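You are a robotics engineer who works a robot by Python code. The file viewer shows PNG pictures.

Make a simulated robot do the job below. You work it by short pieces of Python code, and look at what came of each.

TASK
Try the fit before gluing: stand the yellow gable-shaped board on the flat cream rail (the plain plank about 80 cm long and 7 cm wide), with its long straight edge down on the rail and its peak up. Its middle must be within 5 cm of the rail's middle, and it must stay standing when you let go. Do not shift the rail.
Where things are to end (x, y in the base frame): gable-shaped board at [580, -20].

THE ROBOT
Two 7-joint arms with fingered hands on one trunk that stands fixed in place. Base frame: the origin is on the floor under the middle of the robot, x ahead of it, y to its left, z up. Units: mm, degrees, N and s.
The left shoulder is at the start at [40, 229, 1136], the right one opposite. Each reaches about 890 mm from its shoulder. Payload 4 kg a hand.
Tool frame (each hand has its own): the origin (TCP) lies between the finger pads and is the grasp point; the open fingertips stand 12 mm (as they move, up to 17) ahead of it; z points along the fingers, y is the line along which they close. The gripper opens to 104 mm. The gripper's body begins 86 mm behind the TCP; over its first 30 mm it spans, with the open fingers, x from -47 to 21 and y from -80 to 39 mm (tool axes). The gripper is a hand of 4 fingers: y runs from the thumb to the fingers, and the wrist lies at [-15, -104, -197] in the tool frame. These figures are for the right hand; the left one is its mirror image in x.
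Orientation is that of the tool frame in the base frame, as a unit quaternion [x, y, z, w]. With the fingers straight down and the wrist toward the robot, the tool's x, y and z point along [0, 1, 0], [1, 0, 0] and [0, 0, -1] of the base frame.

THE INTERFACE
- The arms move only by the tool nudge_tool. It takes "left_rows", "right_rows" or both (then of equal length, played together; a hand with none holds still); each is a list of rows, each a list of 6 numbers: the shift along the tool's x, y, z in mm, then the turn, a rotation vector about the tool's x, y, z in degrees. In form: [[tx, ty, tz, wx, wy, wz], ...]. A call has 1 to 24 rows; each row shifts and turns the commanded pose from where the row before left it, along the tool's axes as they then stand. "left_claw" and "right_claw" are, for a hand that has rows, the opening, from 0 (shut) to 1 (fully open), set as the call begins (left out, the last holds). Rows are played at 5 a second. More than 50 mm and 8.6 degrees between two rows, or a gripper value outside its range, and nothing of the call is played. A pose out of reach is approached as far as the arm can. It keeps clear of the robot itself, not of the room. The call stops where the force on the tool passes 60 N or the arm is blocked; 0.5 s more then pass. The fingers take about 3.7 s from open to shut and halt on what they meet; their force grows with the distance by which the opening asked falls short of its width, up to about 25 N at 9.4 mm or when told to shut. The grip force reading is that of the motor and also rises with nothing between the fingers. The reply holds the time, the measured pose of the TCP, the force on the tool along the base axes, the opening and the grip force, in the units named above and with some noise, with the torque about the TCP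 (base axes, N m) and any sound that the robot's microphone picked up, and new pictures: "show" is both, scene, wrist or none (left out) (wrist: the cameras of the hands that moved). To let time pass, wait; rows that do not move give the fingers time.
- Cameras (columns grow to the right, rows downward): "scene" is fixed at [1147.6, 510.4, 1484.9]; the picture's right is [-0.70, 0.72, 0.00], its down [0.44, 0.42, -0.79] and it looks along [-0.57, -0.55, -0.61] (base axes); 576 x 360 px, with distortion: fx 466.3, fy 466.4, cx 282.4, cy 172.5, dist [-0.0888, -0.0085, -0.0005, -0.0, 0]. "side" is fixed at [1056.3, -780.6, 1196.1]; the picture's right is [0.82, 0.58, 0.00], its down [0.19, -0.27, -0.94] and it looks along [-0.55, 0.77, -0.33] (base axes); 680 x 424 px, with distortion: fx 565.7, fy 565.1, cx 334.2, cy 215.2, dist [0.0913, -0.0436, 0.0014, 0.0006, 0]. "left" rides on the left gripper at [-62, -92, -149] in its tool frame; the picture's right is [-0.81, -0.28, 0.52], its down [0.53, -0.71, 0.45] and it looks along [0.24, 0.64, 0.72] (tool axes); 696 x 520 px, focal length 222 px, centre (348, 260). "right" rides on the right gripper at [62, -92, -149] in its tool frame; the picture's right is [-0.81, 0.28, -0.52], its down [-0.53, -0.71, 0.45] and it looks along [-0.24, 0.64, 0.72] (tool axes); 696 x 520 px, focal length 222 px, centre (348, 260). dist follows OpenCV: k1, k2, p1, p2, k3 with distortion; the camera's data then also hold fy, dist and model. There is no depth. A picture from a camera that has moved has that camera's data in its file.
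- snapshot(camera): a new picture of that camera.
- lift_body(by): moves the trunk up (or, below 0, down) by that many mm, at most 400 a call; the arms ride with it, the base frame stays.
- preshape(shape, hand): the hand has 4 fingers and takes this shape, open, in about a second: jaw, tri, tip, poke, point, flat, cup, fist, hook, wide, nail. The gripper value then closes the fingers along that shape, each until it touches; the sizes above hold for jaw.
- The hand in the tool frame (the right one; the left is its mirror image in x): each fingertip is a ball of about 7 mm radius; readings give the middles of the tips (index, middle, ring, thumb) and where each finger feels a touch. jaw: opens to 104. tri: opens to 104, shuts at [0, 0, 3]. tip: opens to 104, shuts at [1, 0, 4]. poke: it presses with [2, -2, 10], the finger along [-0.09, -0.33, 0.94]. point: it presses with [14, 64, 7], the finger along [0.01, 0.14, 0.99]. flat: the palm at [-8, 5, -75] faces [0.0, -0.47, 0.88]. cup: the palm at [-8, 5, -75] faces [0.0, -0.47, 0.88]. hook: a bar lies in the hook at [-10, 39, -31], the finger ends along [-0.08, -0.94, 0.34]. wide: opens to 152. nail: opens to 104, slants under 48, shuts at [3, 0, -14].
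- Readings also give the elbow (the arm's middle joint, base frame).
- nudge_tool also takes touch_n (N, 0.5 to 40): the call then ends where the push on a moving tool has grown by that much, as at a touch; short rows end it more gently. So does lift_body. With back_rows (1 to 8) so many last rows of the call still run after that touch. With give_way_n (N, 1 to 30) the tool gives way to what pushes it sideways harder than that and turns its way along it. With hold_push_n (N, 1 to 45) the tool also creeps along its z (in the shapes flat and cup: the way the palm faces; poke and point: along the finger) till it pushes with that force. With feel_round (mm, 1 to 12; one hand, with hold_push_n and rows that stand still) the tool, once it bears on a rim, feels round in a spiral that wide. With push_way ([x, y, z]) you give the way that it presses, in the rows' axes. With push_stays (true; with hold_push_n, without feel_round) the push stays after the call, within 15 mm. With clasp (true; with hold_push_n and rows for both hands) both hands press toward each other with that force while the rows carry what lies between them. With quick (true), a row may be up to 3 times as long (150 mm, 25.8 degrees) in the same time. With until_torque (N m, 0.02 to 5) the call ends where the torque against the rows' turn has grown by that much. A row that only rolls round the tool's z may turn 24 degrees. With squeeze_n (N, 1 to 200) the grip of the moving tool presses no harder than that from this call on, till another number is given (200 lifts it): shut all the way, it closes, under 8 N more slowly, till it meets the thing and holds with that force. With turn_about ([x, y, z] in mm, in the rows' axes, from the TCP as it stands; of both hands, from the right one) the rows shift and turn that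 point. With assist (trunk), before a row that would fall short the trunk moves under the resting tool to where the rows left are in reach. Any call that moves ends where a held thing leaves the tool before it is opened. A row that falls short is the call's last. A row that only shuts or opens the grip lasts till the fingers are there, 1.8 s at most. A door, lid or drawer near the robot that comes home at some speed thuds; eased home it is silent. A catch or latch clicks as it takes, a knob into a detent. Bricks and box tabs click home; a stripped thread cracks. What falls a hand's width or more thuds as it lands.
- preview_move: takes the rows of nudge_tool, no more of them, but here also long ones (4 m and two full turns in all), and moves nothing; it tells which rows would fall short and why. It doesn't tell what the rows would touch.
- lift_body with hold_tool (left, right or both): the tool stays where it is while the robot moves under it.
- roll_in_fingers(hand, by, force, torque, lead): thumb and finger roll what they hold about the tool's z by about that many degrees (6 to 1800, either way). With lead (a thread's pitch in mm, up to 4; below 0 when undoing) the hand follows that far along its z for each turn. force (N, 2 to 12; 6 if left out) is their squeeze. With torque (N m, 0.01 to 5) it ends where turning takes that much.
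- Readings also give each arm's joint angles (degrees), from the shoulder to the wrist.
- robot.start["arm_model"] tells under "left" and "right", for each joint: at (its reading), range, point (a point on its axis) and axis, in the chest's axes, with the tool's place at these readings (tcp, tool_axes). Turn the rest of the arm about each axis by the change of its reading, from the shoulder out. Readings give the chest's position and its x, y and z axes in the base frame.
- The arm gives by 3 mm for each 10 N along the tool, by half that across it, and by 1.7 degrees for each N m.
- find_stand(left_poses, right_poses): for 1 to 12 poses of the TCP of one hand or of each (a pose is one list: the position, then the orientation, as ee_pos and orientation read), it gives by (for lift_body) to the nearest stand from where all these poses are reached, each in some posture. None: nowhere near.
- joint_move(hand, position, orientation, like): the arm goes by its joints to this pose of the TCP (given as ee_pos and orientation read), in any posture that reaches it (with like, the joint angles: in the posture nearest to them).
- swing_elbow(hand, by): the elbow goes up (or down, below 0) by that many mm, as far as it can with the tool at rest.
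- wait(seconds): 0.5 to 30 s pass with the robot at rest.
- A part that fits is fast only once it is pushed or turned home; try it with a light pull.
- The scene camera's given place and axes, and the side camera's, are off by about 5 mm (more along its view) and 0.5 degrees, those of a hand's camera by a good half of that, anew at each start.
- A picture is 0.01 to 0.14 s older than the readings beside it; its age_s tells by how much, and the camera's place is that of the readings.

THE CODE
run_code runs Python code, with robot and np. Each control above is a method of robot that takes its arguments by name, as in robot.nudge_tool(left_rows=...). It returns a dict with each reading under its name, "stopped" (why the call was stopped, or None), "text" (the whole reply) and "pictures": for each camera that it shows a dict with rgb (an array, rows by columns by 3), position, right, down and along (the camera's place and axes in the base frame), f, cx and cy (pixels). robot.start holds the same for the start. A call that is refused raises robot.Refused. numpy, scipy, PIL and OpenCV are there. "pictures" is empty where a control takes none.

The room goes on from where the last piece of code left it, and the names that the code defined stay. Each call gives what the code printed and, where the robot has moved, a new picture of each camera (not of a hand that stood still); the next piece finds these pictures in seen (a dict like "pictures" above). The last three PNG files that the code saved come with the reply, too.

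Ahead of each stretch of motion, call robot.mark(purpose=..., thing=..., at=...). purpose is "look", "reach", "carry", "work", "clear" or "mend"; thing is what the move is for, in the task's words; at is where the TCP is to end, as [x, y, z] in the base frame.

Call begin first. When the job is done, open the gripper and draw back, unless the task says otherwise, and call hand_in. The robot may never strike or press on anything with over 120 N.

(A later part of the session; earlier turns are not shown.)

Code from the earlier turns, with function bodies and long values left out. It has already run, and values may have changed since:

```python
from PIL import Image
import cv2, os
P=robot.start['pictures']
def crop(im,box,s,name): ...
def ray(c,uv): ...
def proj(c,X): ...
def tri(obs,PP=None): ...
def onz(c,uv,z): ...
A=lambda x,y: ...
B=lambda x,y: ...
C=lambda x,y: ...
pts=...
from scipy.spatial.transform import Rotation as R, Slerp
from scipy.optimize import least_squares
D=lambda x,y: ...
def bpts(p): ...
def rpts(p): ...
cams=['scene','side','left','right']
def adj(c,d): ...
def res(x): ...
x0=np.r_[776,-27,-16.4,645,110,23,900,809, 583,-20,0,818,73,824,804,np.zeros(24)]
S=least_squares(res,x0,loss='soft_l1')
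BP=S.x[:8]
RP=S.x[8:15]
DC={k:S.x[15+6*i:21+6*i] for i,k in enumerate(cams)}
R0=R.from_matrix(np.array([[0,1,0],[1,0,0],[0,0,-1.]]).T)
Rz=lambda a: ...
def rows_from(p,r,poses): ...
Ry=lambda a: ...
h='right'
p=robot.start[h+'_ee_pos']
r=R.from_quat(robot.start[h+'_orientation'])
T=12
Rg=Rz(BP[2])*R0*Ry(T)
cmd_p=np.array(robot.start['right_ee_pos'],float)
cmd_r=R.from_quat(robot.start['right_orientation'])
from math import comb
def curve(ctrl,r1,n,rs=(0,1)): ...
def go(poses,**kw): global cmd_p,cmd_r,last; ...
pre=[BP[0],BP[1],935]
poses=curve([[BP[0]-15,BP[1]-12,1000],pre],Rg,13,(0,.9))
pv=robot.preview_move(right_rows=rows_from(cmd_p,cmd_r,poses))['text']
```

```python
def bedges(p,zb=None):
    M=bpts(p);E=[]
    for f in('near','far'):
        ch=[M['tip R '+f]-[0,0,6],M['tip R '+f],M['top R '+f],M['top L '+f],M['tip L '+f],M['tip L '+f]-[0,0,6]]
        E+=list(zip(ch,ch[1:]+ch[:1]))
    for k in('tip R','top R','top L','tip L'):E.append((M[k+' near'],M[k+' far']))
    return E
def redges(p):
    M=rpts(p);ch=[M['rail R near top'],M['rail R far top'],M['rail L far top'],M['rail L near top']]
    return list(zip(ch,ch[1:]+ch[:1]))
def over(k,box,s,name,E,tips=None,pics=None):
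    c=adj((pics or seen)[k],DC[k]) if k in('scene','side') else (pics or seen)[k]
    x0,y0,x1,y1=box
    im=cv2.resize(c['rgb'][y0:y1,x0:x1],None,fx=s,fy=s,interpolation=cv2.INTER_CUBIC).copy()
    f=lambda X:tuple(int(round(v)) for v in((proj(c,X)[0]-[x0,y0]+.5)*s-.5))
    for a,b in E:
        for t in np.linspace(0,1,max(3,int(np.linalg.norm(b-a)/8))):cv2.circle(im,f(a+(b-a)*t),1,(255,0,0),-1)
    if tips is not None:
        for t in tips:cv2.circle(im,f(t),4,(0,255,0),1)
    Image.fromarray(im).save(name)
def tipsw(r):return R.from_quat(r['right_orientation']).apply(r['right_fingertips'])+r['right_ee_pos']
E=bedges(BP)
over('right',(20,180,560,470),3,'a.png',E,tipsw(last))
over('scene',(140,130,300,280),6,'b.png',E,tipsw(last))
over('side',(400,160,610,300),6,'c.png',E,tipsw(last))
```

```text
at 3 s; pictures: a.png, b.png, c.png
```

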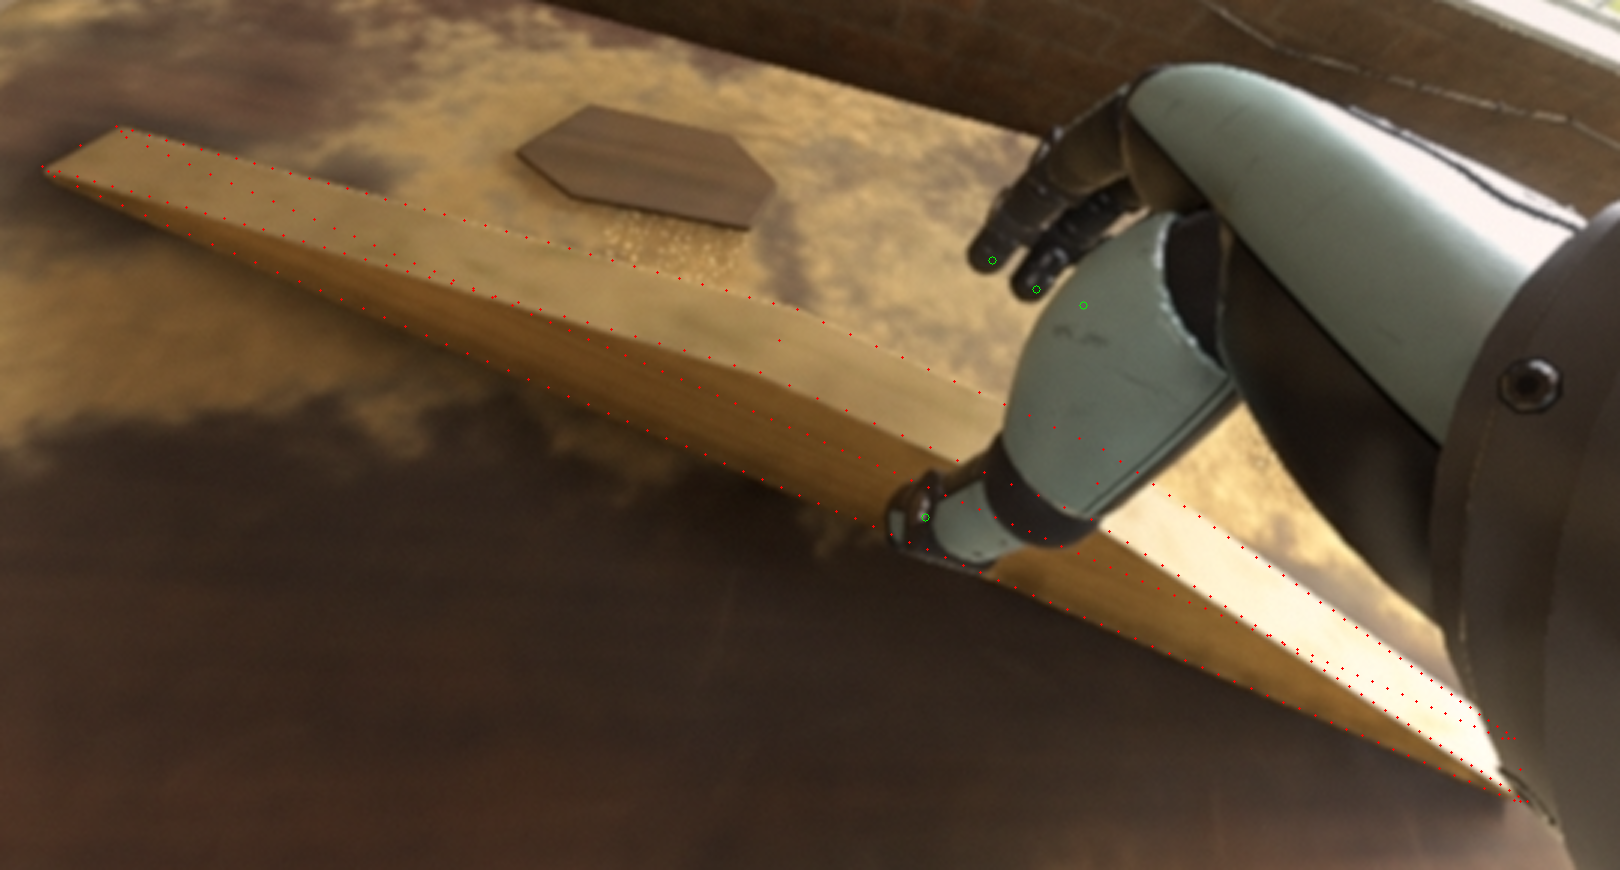

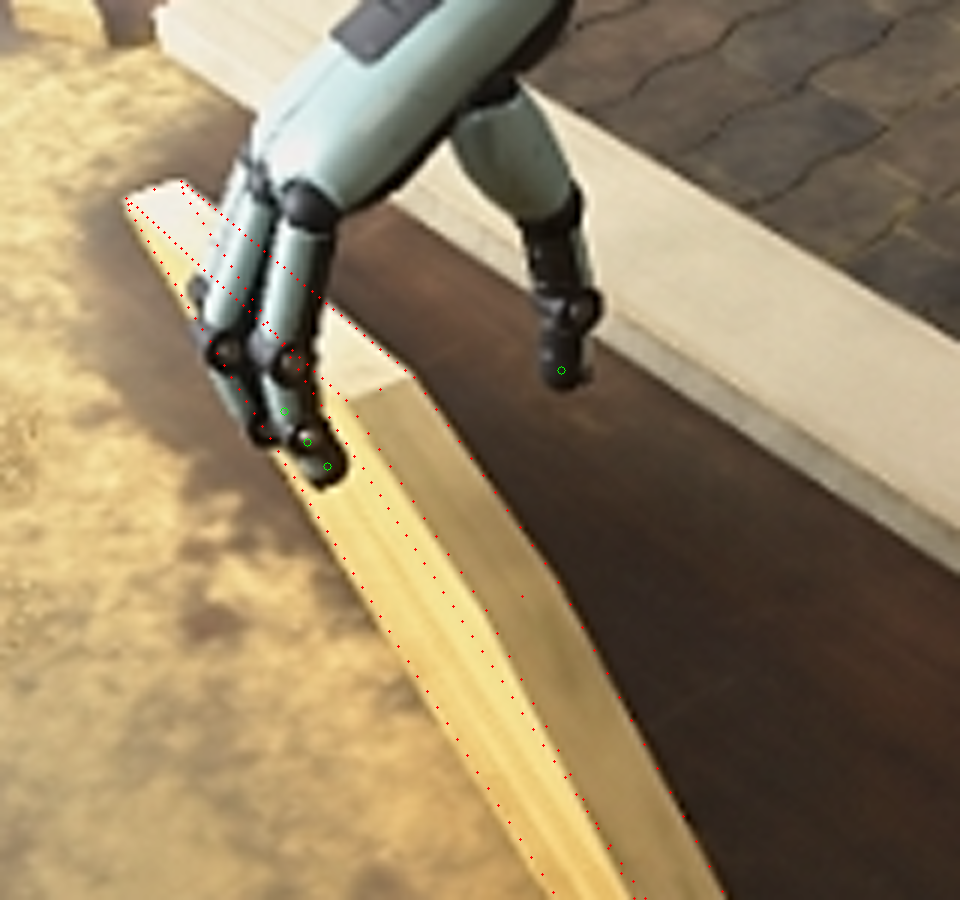

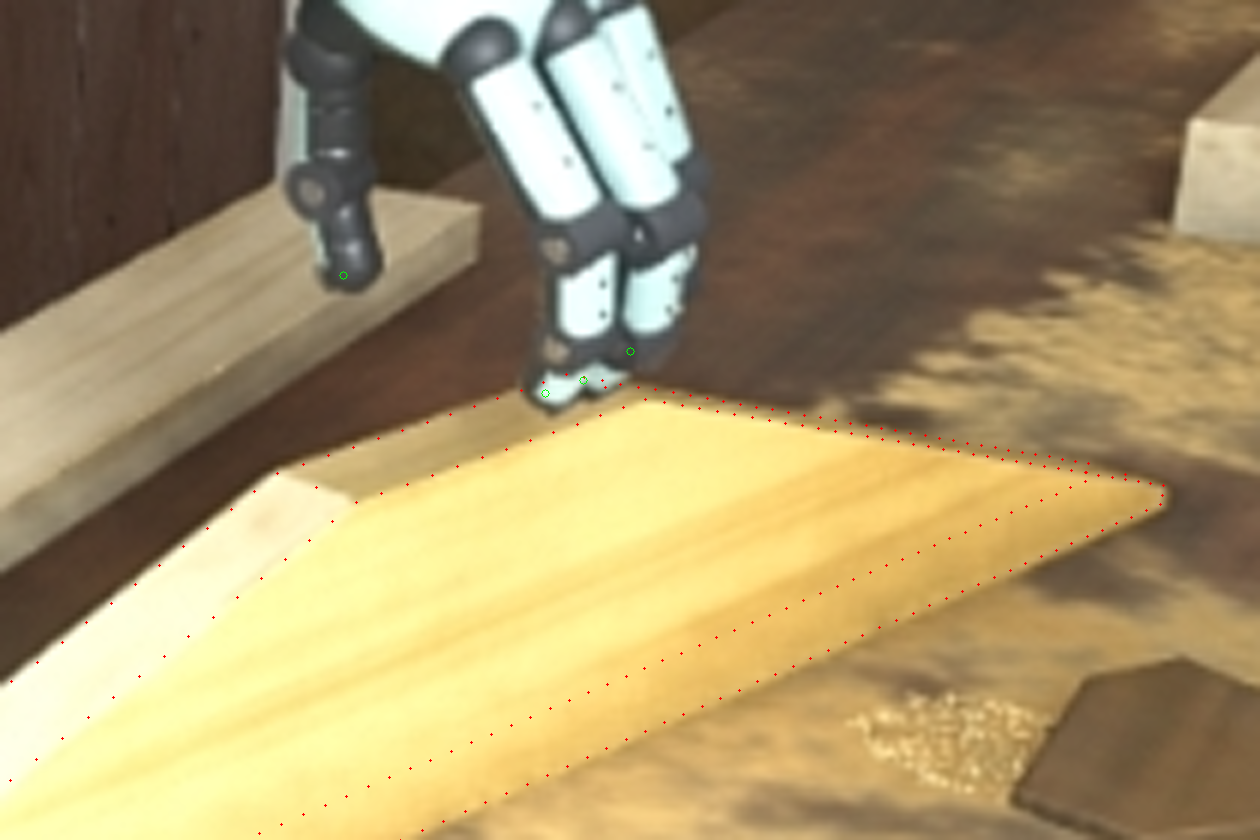

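```python
G=np.array([BP[0]+0.8,BP[1]+1.5,874.])
robot.mark(purpose='reach',thing='yellow gable-shaped board',at=G.tolist())
r=go(curve([G],Rg,6))
if not r['stopped']:
    r=go([(G,Rg)]*2,right_claw=0.0)
```

```text
time: 5.3
left_ee_pos: [475.4, 209.7, 1064.7]
left_orientation: [0.707, 0.708, 0.0, -0.002]
left_force: [0.1, 0.2, -0.5]
left_torque: [0.02, -0.01, 0.0]
left_gripper_width: 103.6
left_grip_force: 0.0
left_shape: jaw
left_fingertips: [[-5.8, 57.5, 3.0], [11.6, 58.9, 4.3], [27.8, 60.0, 0.3], [0.2, -59.6, 2.0]]
left_joint angles: [80.3, 52.7, -51.7, 129.0, 67.4, -104.7, 63.9]
left_elbow: [266.6, 486.7, 1116.8]
right_ee_pos: [775.0, -22.4, 874.7]
right_orientation: [0.795, 0.598, 0.082, -0.061]
right_force: [-0.6, -0.1, 0.4]
right_torque: [-0.01, -0.02, -0.01]
right_gripper_width: 65.6
right_grip_force: 0.0
right_shape: jaw
right_fingertips: [[6.0, 39.0, 4.3], [-11.3, 38.9, 4.2], [-26.8, 40.3, 0.0], [-0.1, -40.5, 3.6]]
right_joint angles: [73.7, 1.9, -61.5, 44.5, 33.5, -65.7, 60.7]
right_elbow: [372.2, -216.7, 1051.9]
right joints allow a turn about the tool's z of: [10.0, -50.0]
trunk travel left (down, up): [-341.0, 166.0]
chest position: [16.3, 0.4, 1134.8]
chest axes: [[0.9999, -0.0001, -0.0138], [0.0001, 1.0, 0.0], [0.0138, 0.0, 0.9999]]
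time: 8.0
left_ee_pos: [475.5, 209.8, 1064.7]
left_orientation: [0.707, 0.708, 0.0, -0.002]
left_force: [-0.2, -1.3, 0.1]
left_mean force: [0.02, 0.03, 0.18]
left_torque: [-0.01, 0.0, 0.02]
left_gripper_width: 103.6
left_grip_force: 0.1
left_shape: jaw
left_fingertips: [[-5.8, 57.5, 3.0], [11.6, 58.9, 4.3], [27.8, 60.0, 0.3], [0.2, -59.6, 2.0]]
left_joint angles: [80.3, 52.7, -51.7, 129.0, 67.4, -104.7, 63.9]
left_elbow: [266.6, 486.7, 1116.8]
right_ee_pos: [775.2, -22.7, 874.7]
right_orientation: [0.793, 0.601, 0.082, -0.061]
right_force: [1.5, -0.4, -0.3]
right_mean force: [0.71, -0.06, 0.11]
right_torque: [0.02, -0.11, 0.25]
right_gripper_width: 18.9
right_grip_force: 25.1
right_shape: jaw
right_fingertips: [[4.1, 17.8, 3.9], [-10.9, 16.9, 3.8], [-28.6, 17.0, 1.2], [-0.2, -18.2, 3.0]]
right_touch: [[3.7, 12.3, 3.7], [-10.9, 11.6, 4.5], [-27.5, 11.2, 1.4], [-0.1, -13.6, 2.4]]
right_joint angles: [73.7, 2.0, -61.4, 44.6, 33.6, -65.6, 60.3]
right_elbow: [372.2, -216.7, 1051.9]
right joints allow a turn about the tool's z of: [10.0, -50.0]
trunk travel left (down, up): [-341.0, 166.0]
chest position: [16.5, 0.5, 1134.8]
chest axes: [[0.9999, 0.0, -0.0139], [0.0, 1.0, -0.0001], [0.0139, 0.0001, 0.9999]]
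at 8 s; pictures: scene, right, side
```

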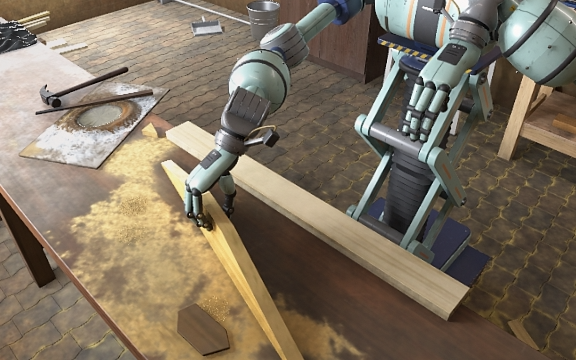

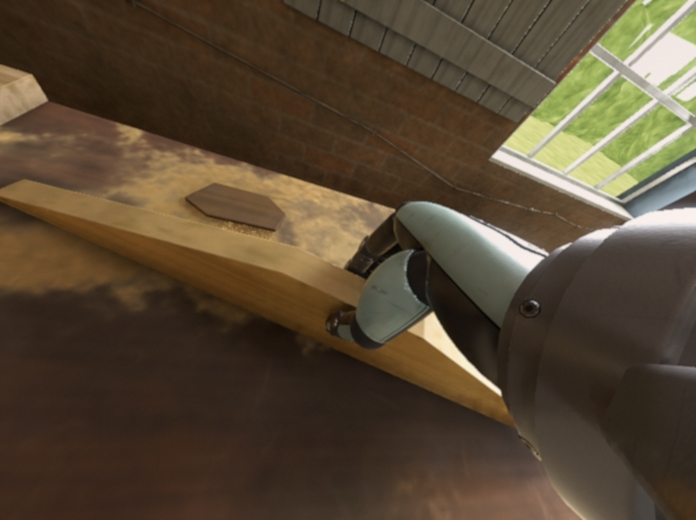

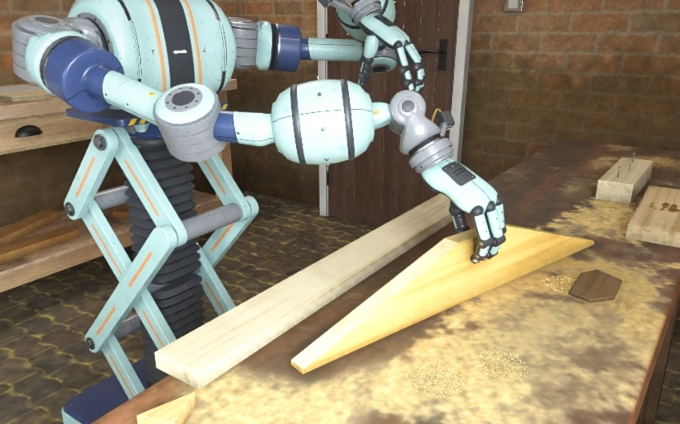

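```python
grip=last;grip_pics=seen
robot.mark(purpose='carry',thing='yellow gable-shaped board',at=[581.,-17.,895.])
r=go(curve([G+[0,0,30],G+[-8,0,55]],Rg,7))
```

```text
time: 9.7
left_ee_pos: [475.1, 208.7, 1063.9]
left_orientation: [0.707, 0.708, 0.0, -0.002]
left_force: [-0.8, 0.4, 0.3]
left_torque: [-0.01, 0.03, 0.01]
left_gripper_width: 103.6
left_grip_force: 0.1
left_shape: jaw
left_fingertips: [[-5.8, 57.5, 3.0], [11.6, 58.9, 4.3], [27.8, 60.0, 0.3], [0.2, -59.6, 2.0]]
left_joint angles: [80.3, 52.7, -51.7, 129.0, 67.4, -104.7, 63.9]
left_elbow: [266.6, 486.7, 1116.8]
right_ee_pos: [767.6, -23.5, 928.6]
right_orientation: [0.795, 0.598, 0.082, -0.061]
right_force: [0.2, 0.3, -5.2]
right_torque: [0.03, -0.01, 0.01]
right_gripper_width: 16.9
right_grip_force: 24.9
right_shape: jaw
right_fingertips: [[4.2, 17.2, 4.7], [-10.8, 15.7, 4.6], [-28.6, 15.2, -0.1], [1.8, -18.7, 3.0]]
right_touch: [[5.1, 12.3, 4.6], [-10.6, 11.1, 3.7], [-27.4, 9.6, -0.6], [1.2, -12.9, 3.5]]
right_joint angles: [76.6, 3.9, -59.4, 51.0, 34.5, -73.0, 60.9]
right_elbow: [379.7, -225.9, 1071.2]
right joints allow a turn about the tool's z of: [20.0, -60.0]
trunk travel left (down, up): [-341.0, 166.0]
chest position: [17.7, -0.9, 1135.9]
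chest axes: [[0.9999, 0.0, -0.0144], [0.0, 1.0, 0.0001], [0.0144, -0.0001, 0.9999]]
at 10 s; pictures: scene, right, side
```

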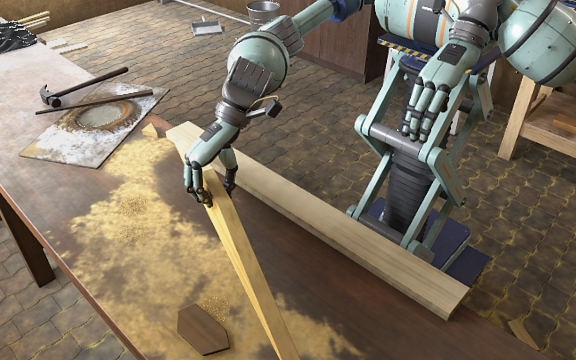

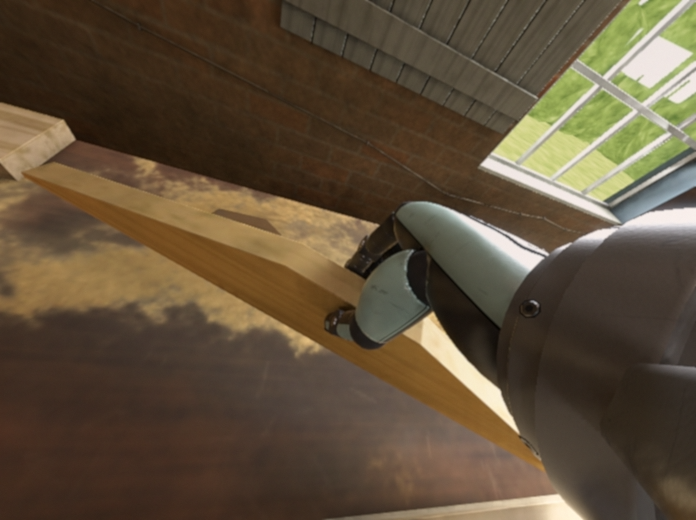

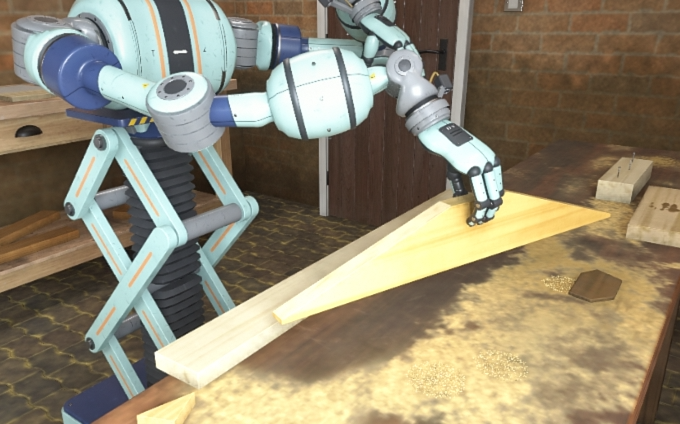

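```python
lift=last;LP=seen
crop(seen['scene']['rgb'],(150,120,330,360),5,'a.png')
crop(seen['side']['rgb'],(260,170,630,340),4,'b.png')
crop(seen['right']['rgb'],(0,140,560,490),3,'c.png')
```

```text
at 10 s; pictures: a.png, b.png, c.png
```

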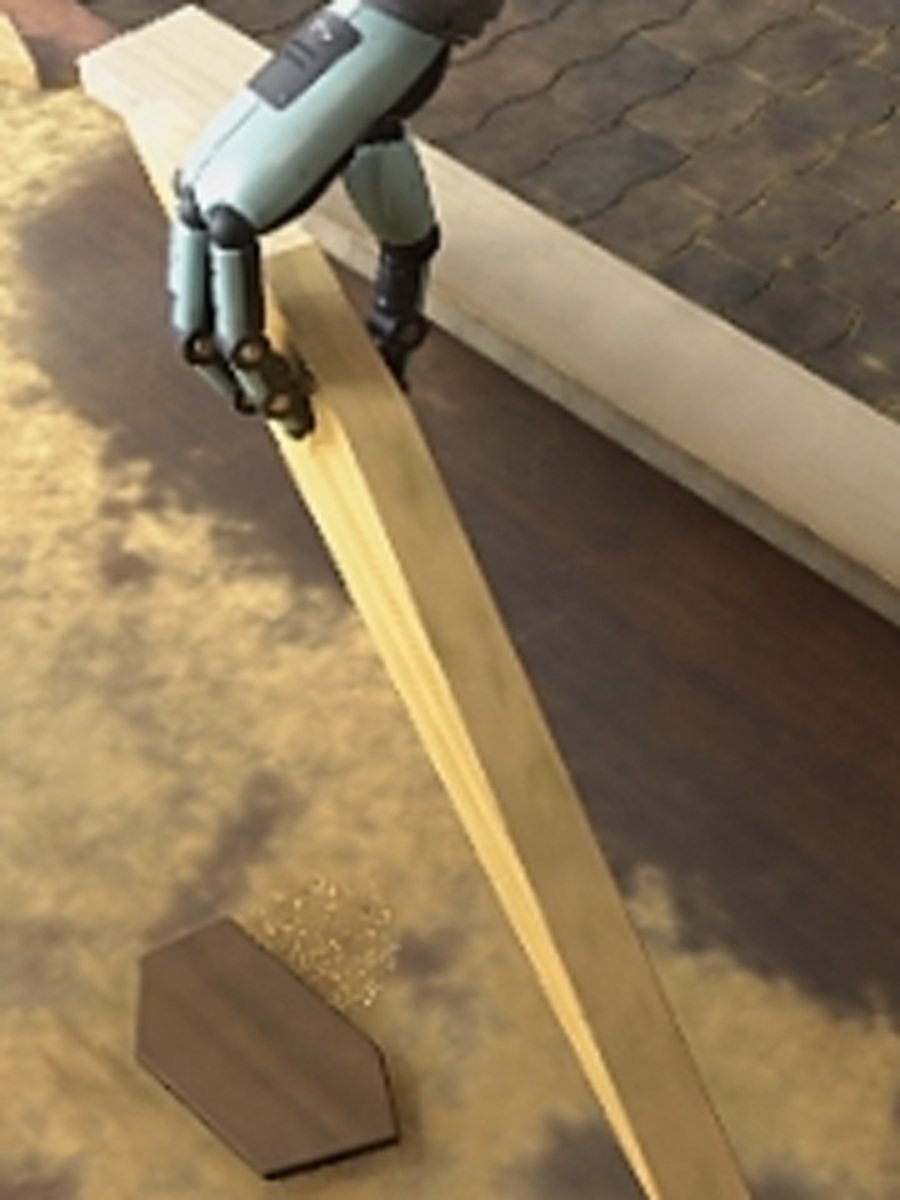

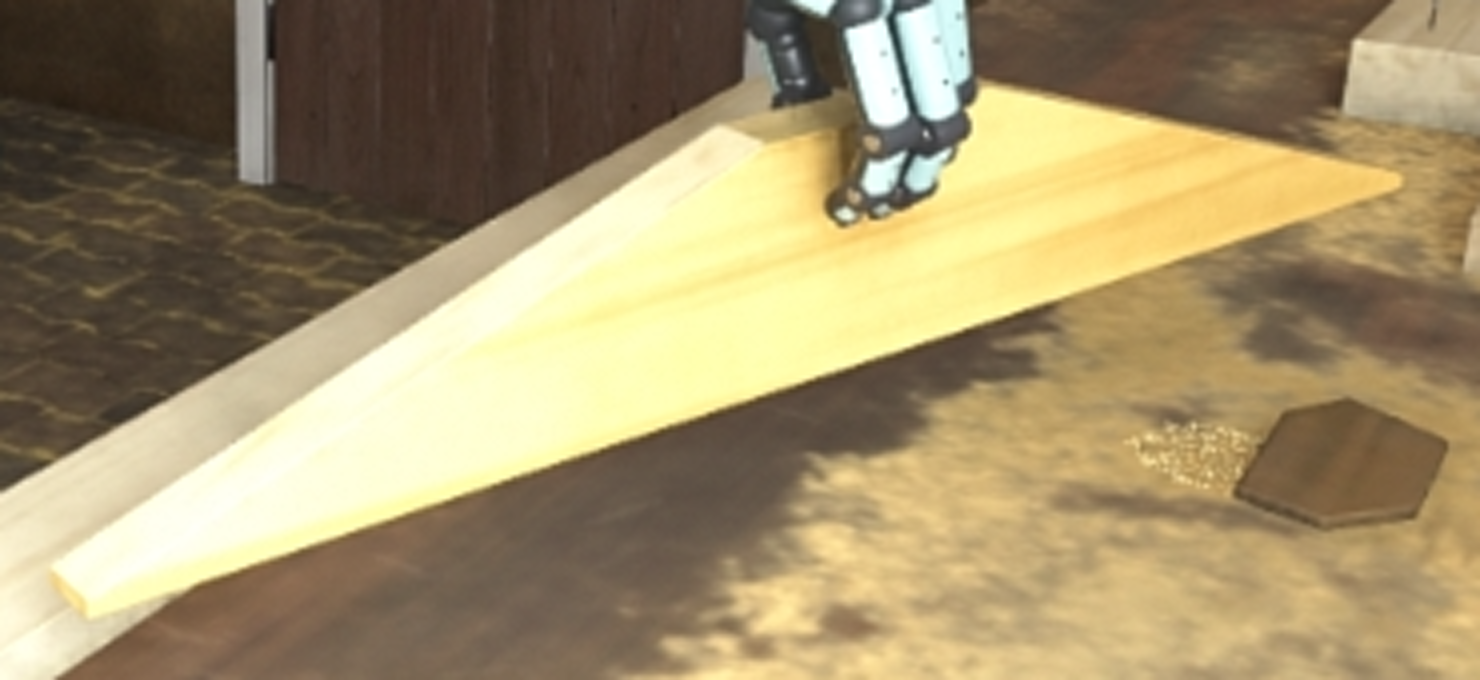

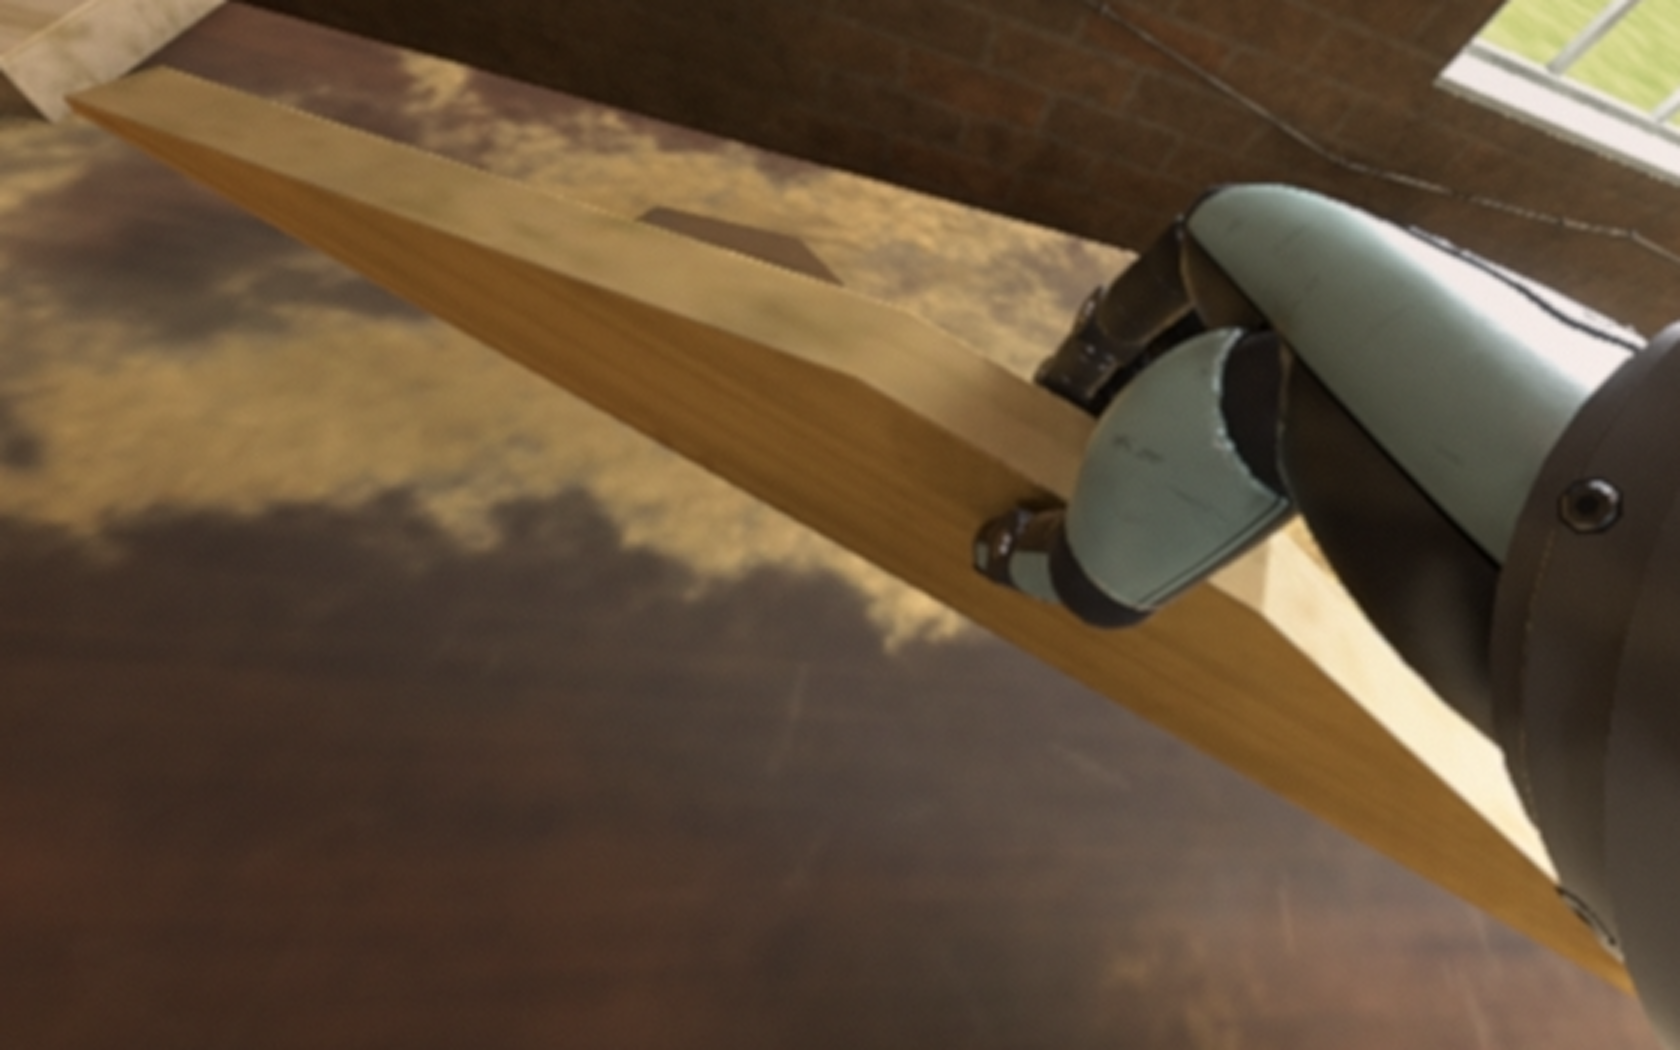

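```python
L_,l_,t_=BP[3:6];H_=BP[6]-804.5;e_=BP[7]-804.5
BM={}
for s,sn in((-1,'R'),(1,'L')):
    for f,fn in((-1,'near'),(1,'far')):
        BM[f'top {sn} {fn}']=np.array([f*t_/2,s*l_/2,H_]);BM[f'tip {sn} {fn}']=np.array([f*t_/2,s*L_/2,e_]);BM[f'bot {sn} {fn}']=np.array([f*t_/2,s*L_/2,0])
def cam(pics,k):
    if k in('scene','side'):return adj(pics[k],DC[k])
    return pics[k]
def Rb(x):return R.from_euler('ZXY',x[3:6],degrees=True)
def fitpose(pics,po,lo,x0):
    def f(x):
        r=[];W=lambda n:Rb(x).apply(BM[n])+x[:3]
        for k,n,uv in po:r+=list(proj(cam(pics,k),W(n))[0]-uv)
        for k,a,b,uv in lo:
            c=cam(pics,k);o,v=ray(c,uv);nn=np.cross(W(a)-o,W(b)-o);r.append(c['f']*v@nn/np.linalg.norm(nn))
        return np.array(r)
    s=least_squares(f,x0,loss='soft_l1');print('bottom mid, yaw, pitch(x), roll(y):',s.x,'\nres',s.fun);return s.x
mk=lambda x0,y0,s:(lambda x,y:(x0+(x+.5)/s-.5,y0+(y+.5)/s-.5))
a,b,c=mk(150,120,5),mk(260,170,4),mk(0,140,3)
po=[('scene','top R near',a(317,240)),('scene','top R far',a(266,257)),
('side','top R near',b(723,124)),('side','top R far',b(768,144)),('side','tip R near',b(51,567)),('side','bot R far',b(89,620)),('side','tip L far',b(1402,175)),
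('right','tip L near',c(64,97)),('right','tip L far',c(160,66)),('right','top L near',c(858,376)),('right','top R near',c(1262,612))]
lo=[('scene','bot R far','bot L far',a(340,575)),('scene','bot R far','bot L far',a(620,1150)),('scene','top L near','tip L near',a(500,620)),('scene','top L near','tip L near',a(700,1085)),('scene','top L far','tip L far',a(450,690)),
('side','bot R far','bot L far',b(400,513)),('side','bot R far','bot L far',b(1000,317)),('right','bot R near','bot L near',c(1100,693)),('right','bot R near','bot L near',c(1600,977)),('right','bot R near','bot L near',c(400,298))]
X1=fitpose(LP,po,lo,np.array([767,-25,858,-20,0,0.]))
def pedges(x):
    W={n:Rb(x).apply(v)+x[:3] for n,v in BM.items()};E=[]
    for f in('near','far'):
        ch=[W[k+' '+f] for k in('bot R','tip R','top R','top L','tip L','bot L')];E+=list(zip(ch,ch[1:]+ch[:1]))
    for k in('tip R','top R','top L','tip L'):E.append((W[k+' near'],W[k+' far']))
    return E
over('right',(0,140,560,490),3,'a.png',pedges(X1),pics=LP)
over('side',(260,170,630,340),4,'b.png',pedges(X1),pics=LP)
s2=robot.snapshot(camera='right')['pictures']
over('right',(0,140,560,490),3,'c.png',pedges(X1),pics=s2)
```

```text
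bottom mid, yaw, pitch(x), roll(y): [764.11 -22.61 856.69 -21.9    1.17   0.59] 
res [ 0.35  1.15 -1.41  0.97 -1.46  1.1  -0.89  0.65  0.13  0.17 -0.21 -0.55 -0.68 -0.1   0.96 -0.79 -0.01  0.29 -0.89 -0.65  0.22 -0.32  1.38  2.22
  0.43  0.67  0.75 -0.04  0.3  -0.47 -0.17 -1.14]
at 10 s; pictures: a.png, b.png, c.png
```

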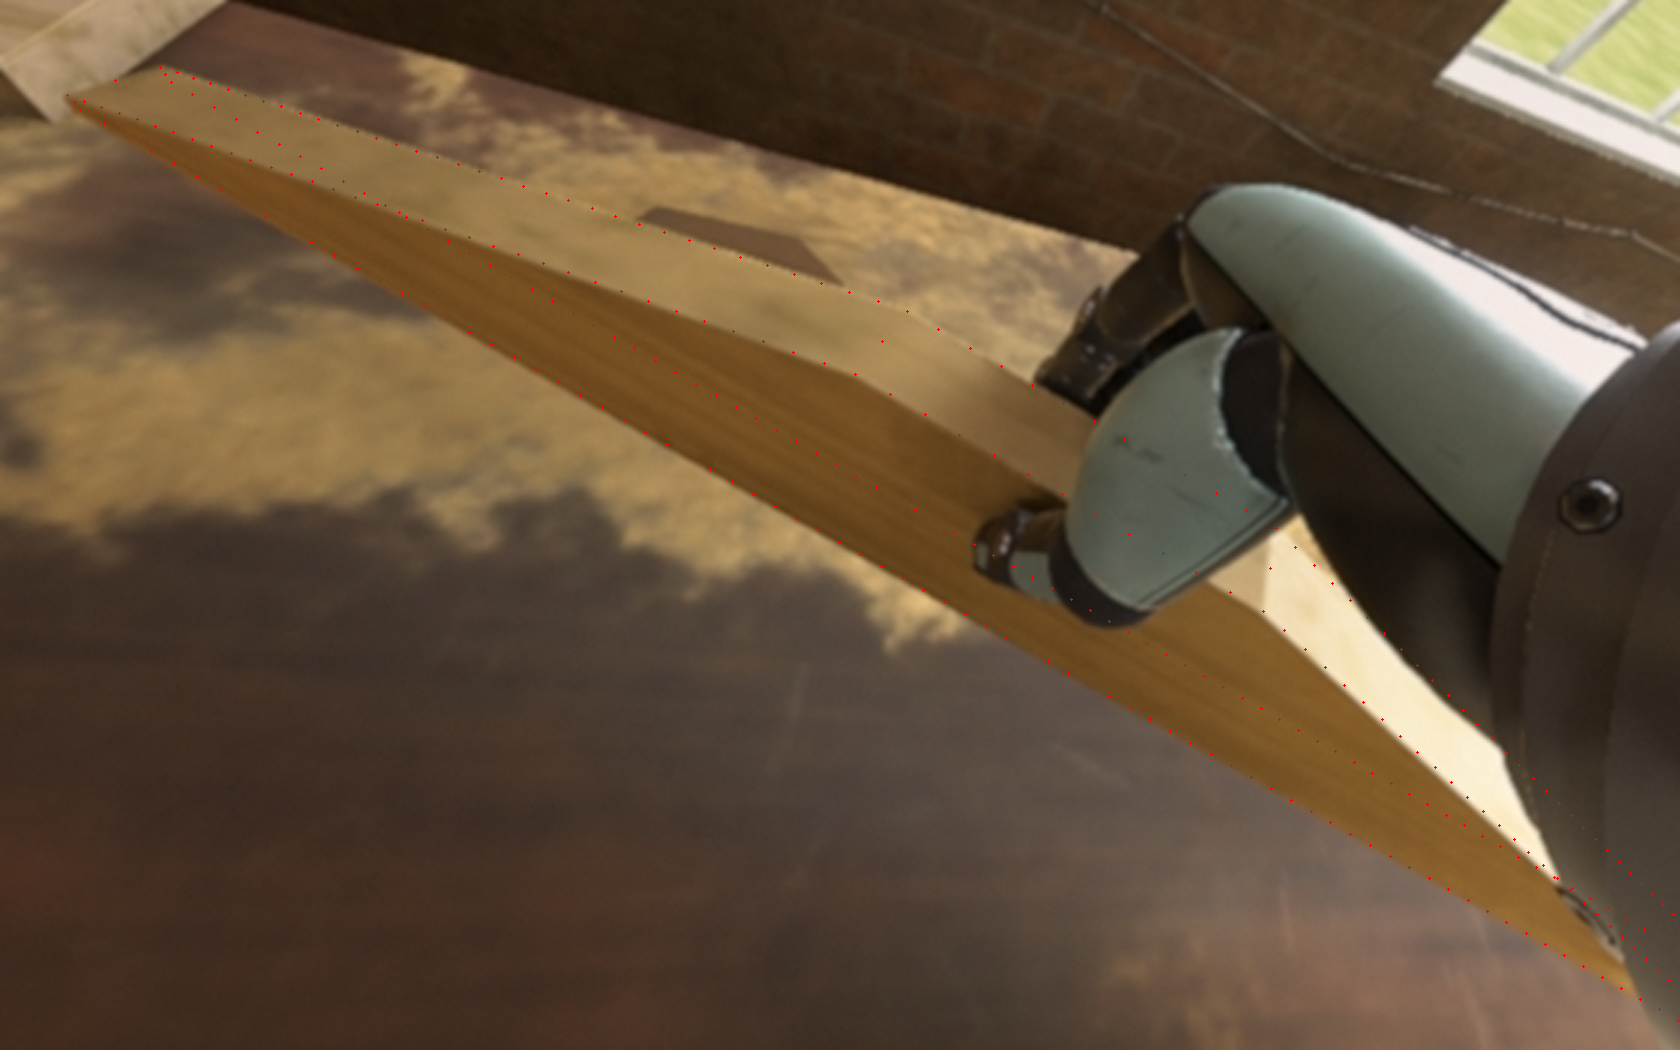

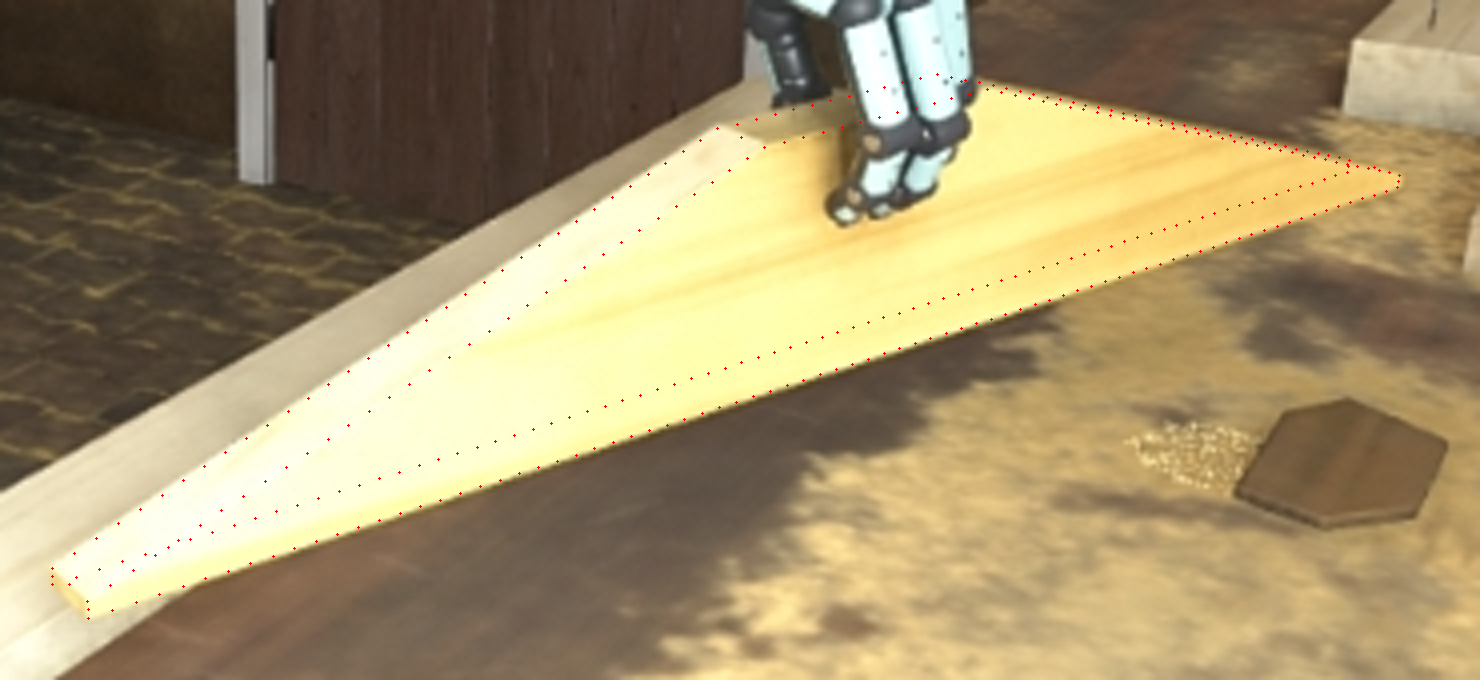

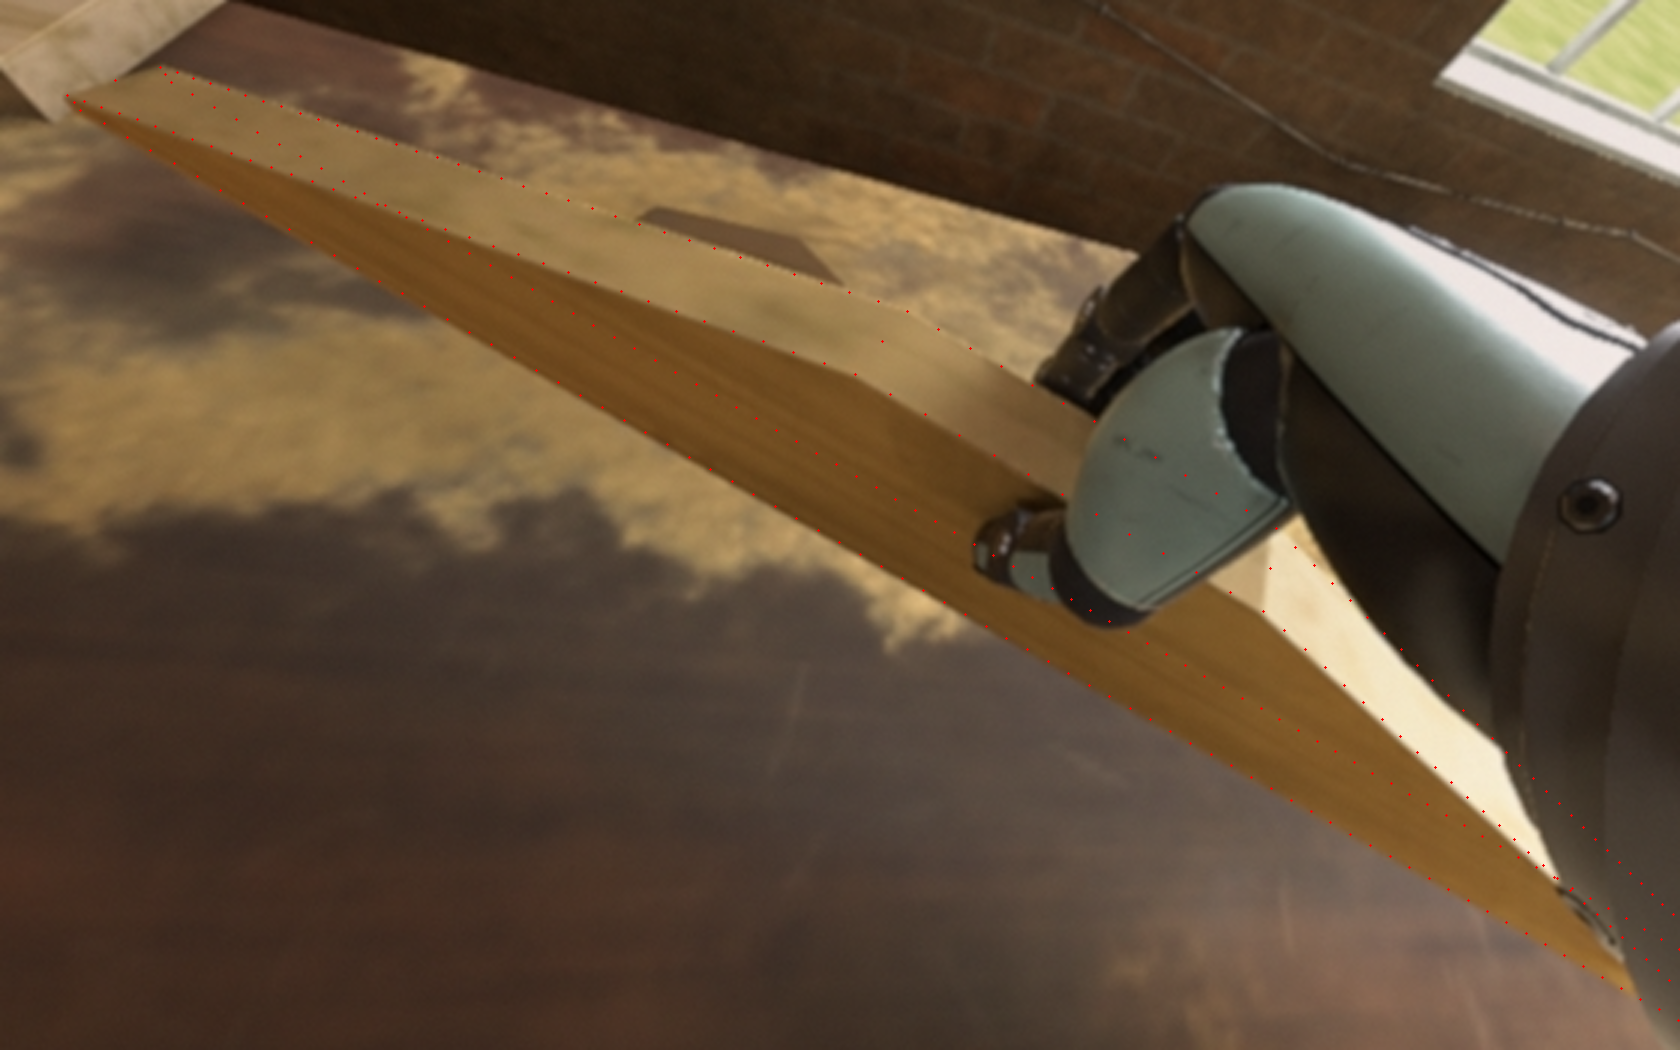

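```python
tp=np.array(lift['right_ee_pos']);tr=R.from_quat(lift['right_orientation'])
dR=Rz(RP[2])*Rb(X1).inv()
Rplace=dR*tr
tgt=np.array([581,-18.5,RP[5]])
Pplace=tgt+dR.apply(tp-X1[:3]);print(Pplace,np.degrees(dR.as_rotvec()))
poses=curve([[700,-22,938],Pplace+[0,0,45],Pplace+[0,0,15]],Rplace,16,(0,.9))
pv=robot.preview_move(right_rows=rows_from(cmd_p,cmd_r,poses+[(Pplace-[0,0,5],Rplace)]))['text'];print(pv)
if 'every row is in reach' in pv:
    robot.mark(purpose='carry',thing='yellow gable-shaped board',at=Pplace.tolist())
    go(poses)
```

```text
[583.82 -16.56 897.15] [-1.27 -0.36 21.9 ]
every row is in reach
right fingertips at the last pose, as now bent (base frame): [[599.0, -9.0, 889.0], [600.0, -25.0, 887.0], [601.0, -43.0, 887.0], [565.0, -16.0, 890.0]]
time: 13.3
left_ee_pos: [475.0, 208.8, 1063.9]
left_orientation: [0.707, 0.708, 0.0, -0.002]
left_force: [0.1, -0.4, 0.3]
left_torque: [0.0, -0.03, 0.0]
left_gripper_width: 103.6
left_grip_force: 0.1
left_shape: jaw
left_fingertips: [[-5.8, 57.5, 3.0], [11.6, 58.9, 4.3], [27.8, 60.0, 0.3], [0.2, -59.6, 2.0]]
left_joint angles: [80.3, 52.6, -51.7, 129.0, 67.3, -104.6, 63.9]
left_elbow: [266.6, 486.7, 1116.8]
right_ee_pos: [582.4, -15.6, 912.4]
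right_orientation: [0.668, 0.739, 0.062, -0.067]
right_force: [-0.2, 0.3, -4.8]
right_torque: [0.04, 0.02, 0.0]
right_gripper_width: 16.9
right_grip_force: 25.1
right_shape: jaw
right_fingertips: [[5.0, 15.8, 3.4], [-10.8, 15.7, 4.6], [-28.5, 17.2, -0.9], [-0.9, -18.8, 3.4]]
right_touch: [[4.7, 12.4, 4.5], [-11.0, 12.2, 3.9], [-28.1, 11.7, 0.3], [-1.2, -14.2, 2.7]]
right_joint angles: [64.0, 24.4, -61.4, 103.9, 40.4, -84.7, 63.2]
right_elbow: [337.2, -346.8, 1007.4]
right joints allow a turn about the tool's z of: [140.0, -150.0]
trunk travel left (down, up): [-341.0, 166.0]
chest position: [17.4, -0.8, 1135.9]
chest axes: [[0.9999, 0.0, -0.0142], [0.0, 1.0, 0.0], [0.0142, 0.0, 0.9999]]
at 13 s; pictures: scene, right, side
```

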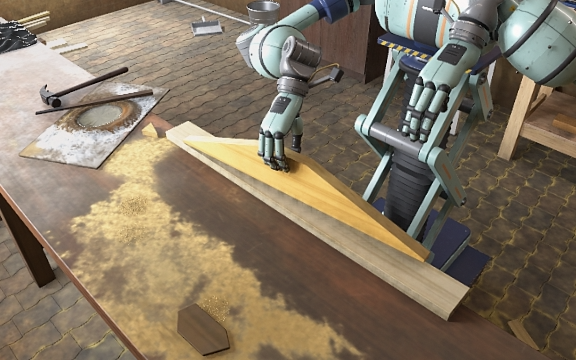

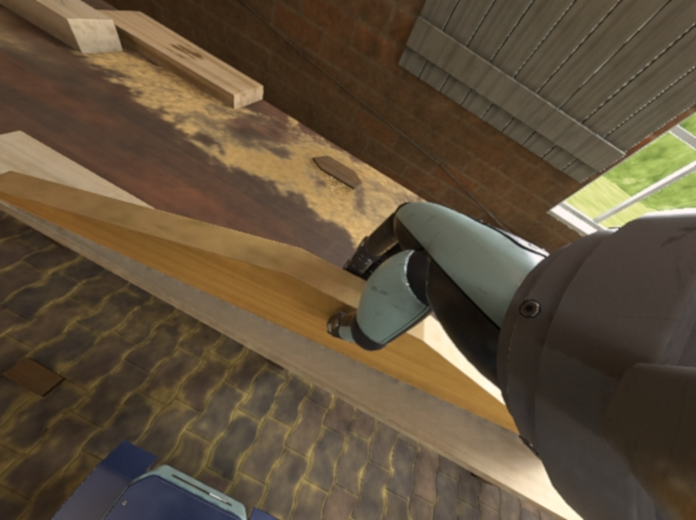

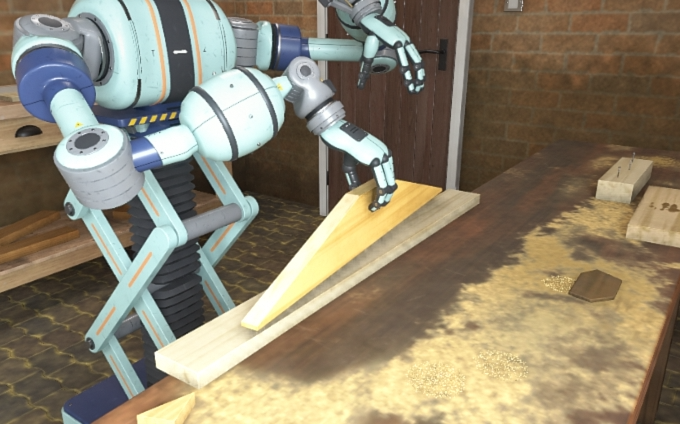

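```python
hov=last;HP0=seen
HP={k:robot.snapshot(camera=k)['pictures'][k] for k in('scene','side','right','left')}
for k in('scene','side','right'):print(k,np.abs(HP[k]['rgb'].astype(float)-HP0[k]['rgb']).mean())
crop(HP['scene']['rgb'],(160,110,480,330),5,'a.png')
crop(HP['side']['rgb'],(220,160,490,350),5,'b.png')
crop(HP['right']['rgb'],(0,120,560,520),3,'c.png')
```

```text
scene 0.8026781121399177
side 0.7940899001109878
right 3.1067777409372237
at 13 s; pictures: a.png, b.png, c.png
```

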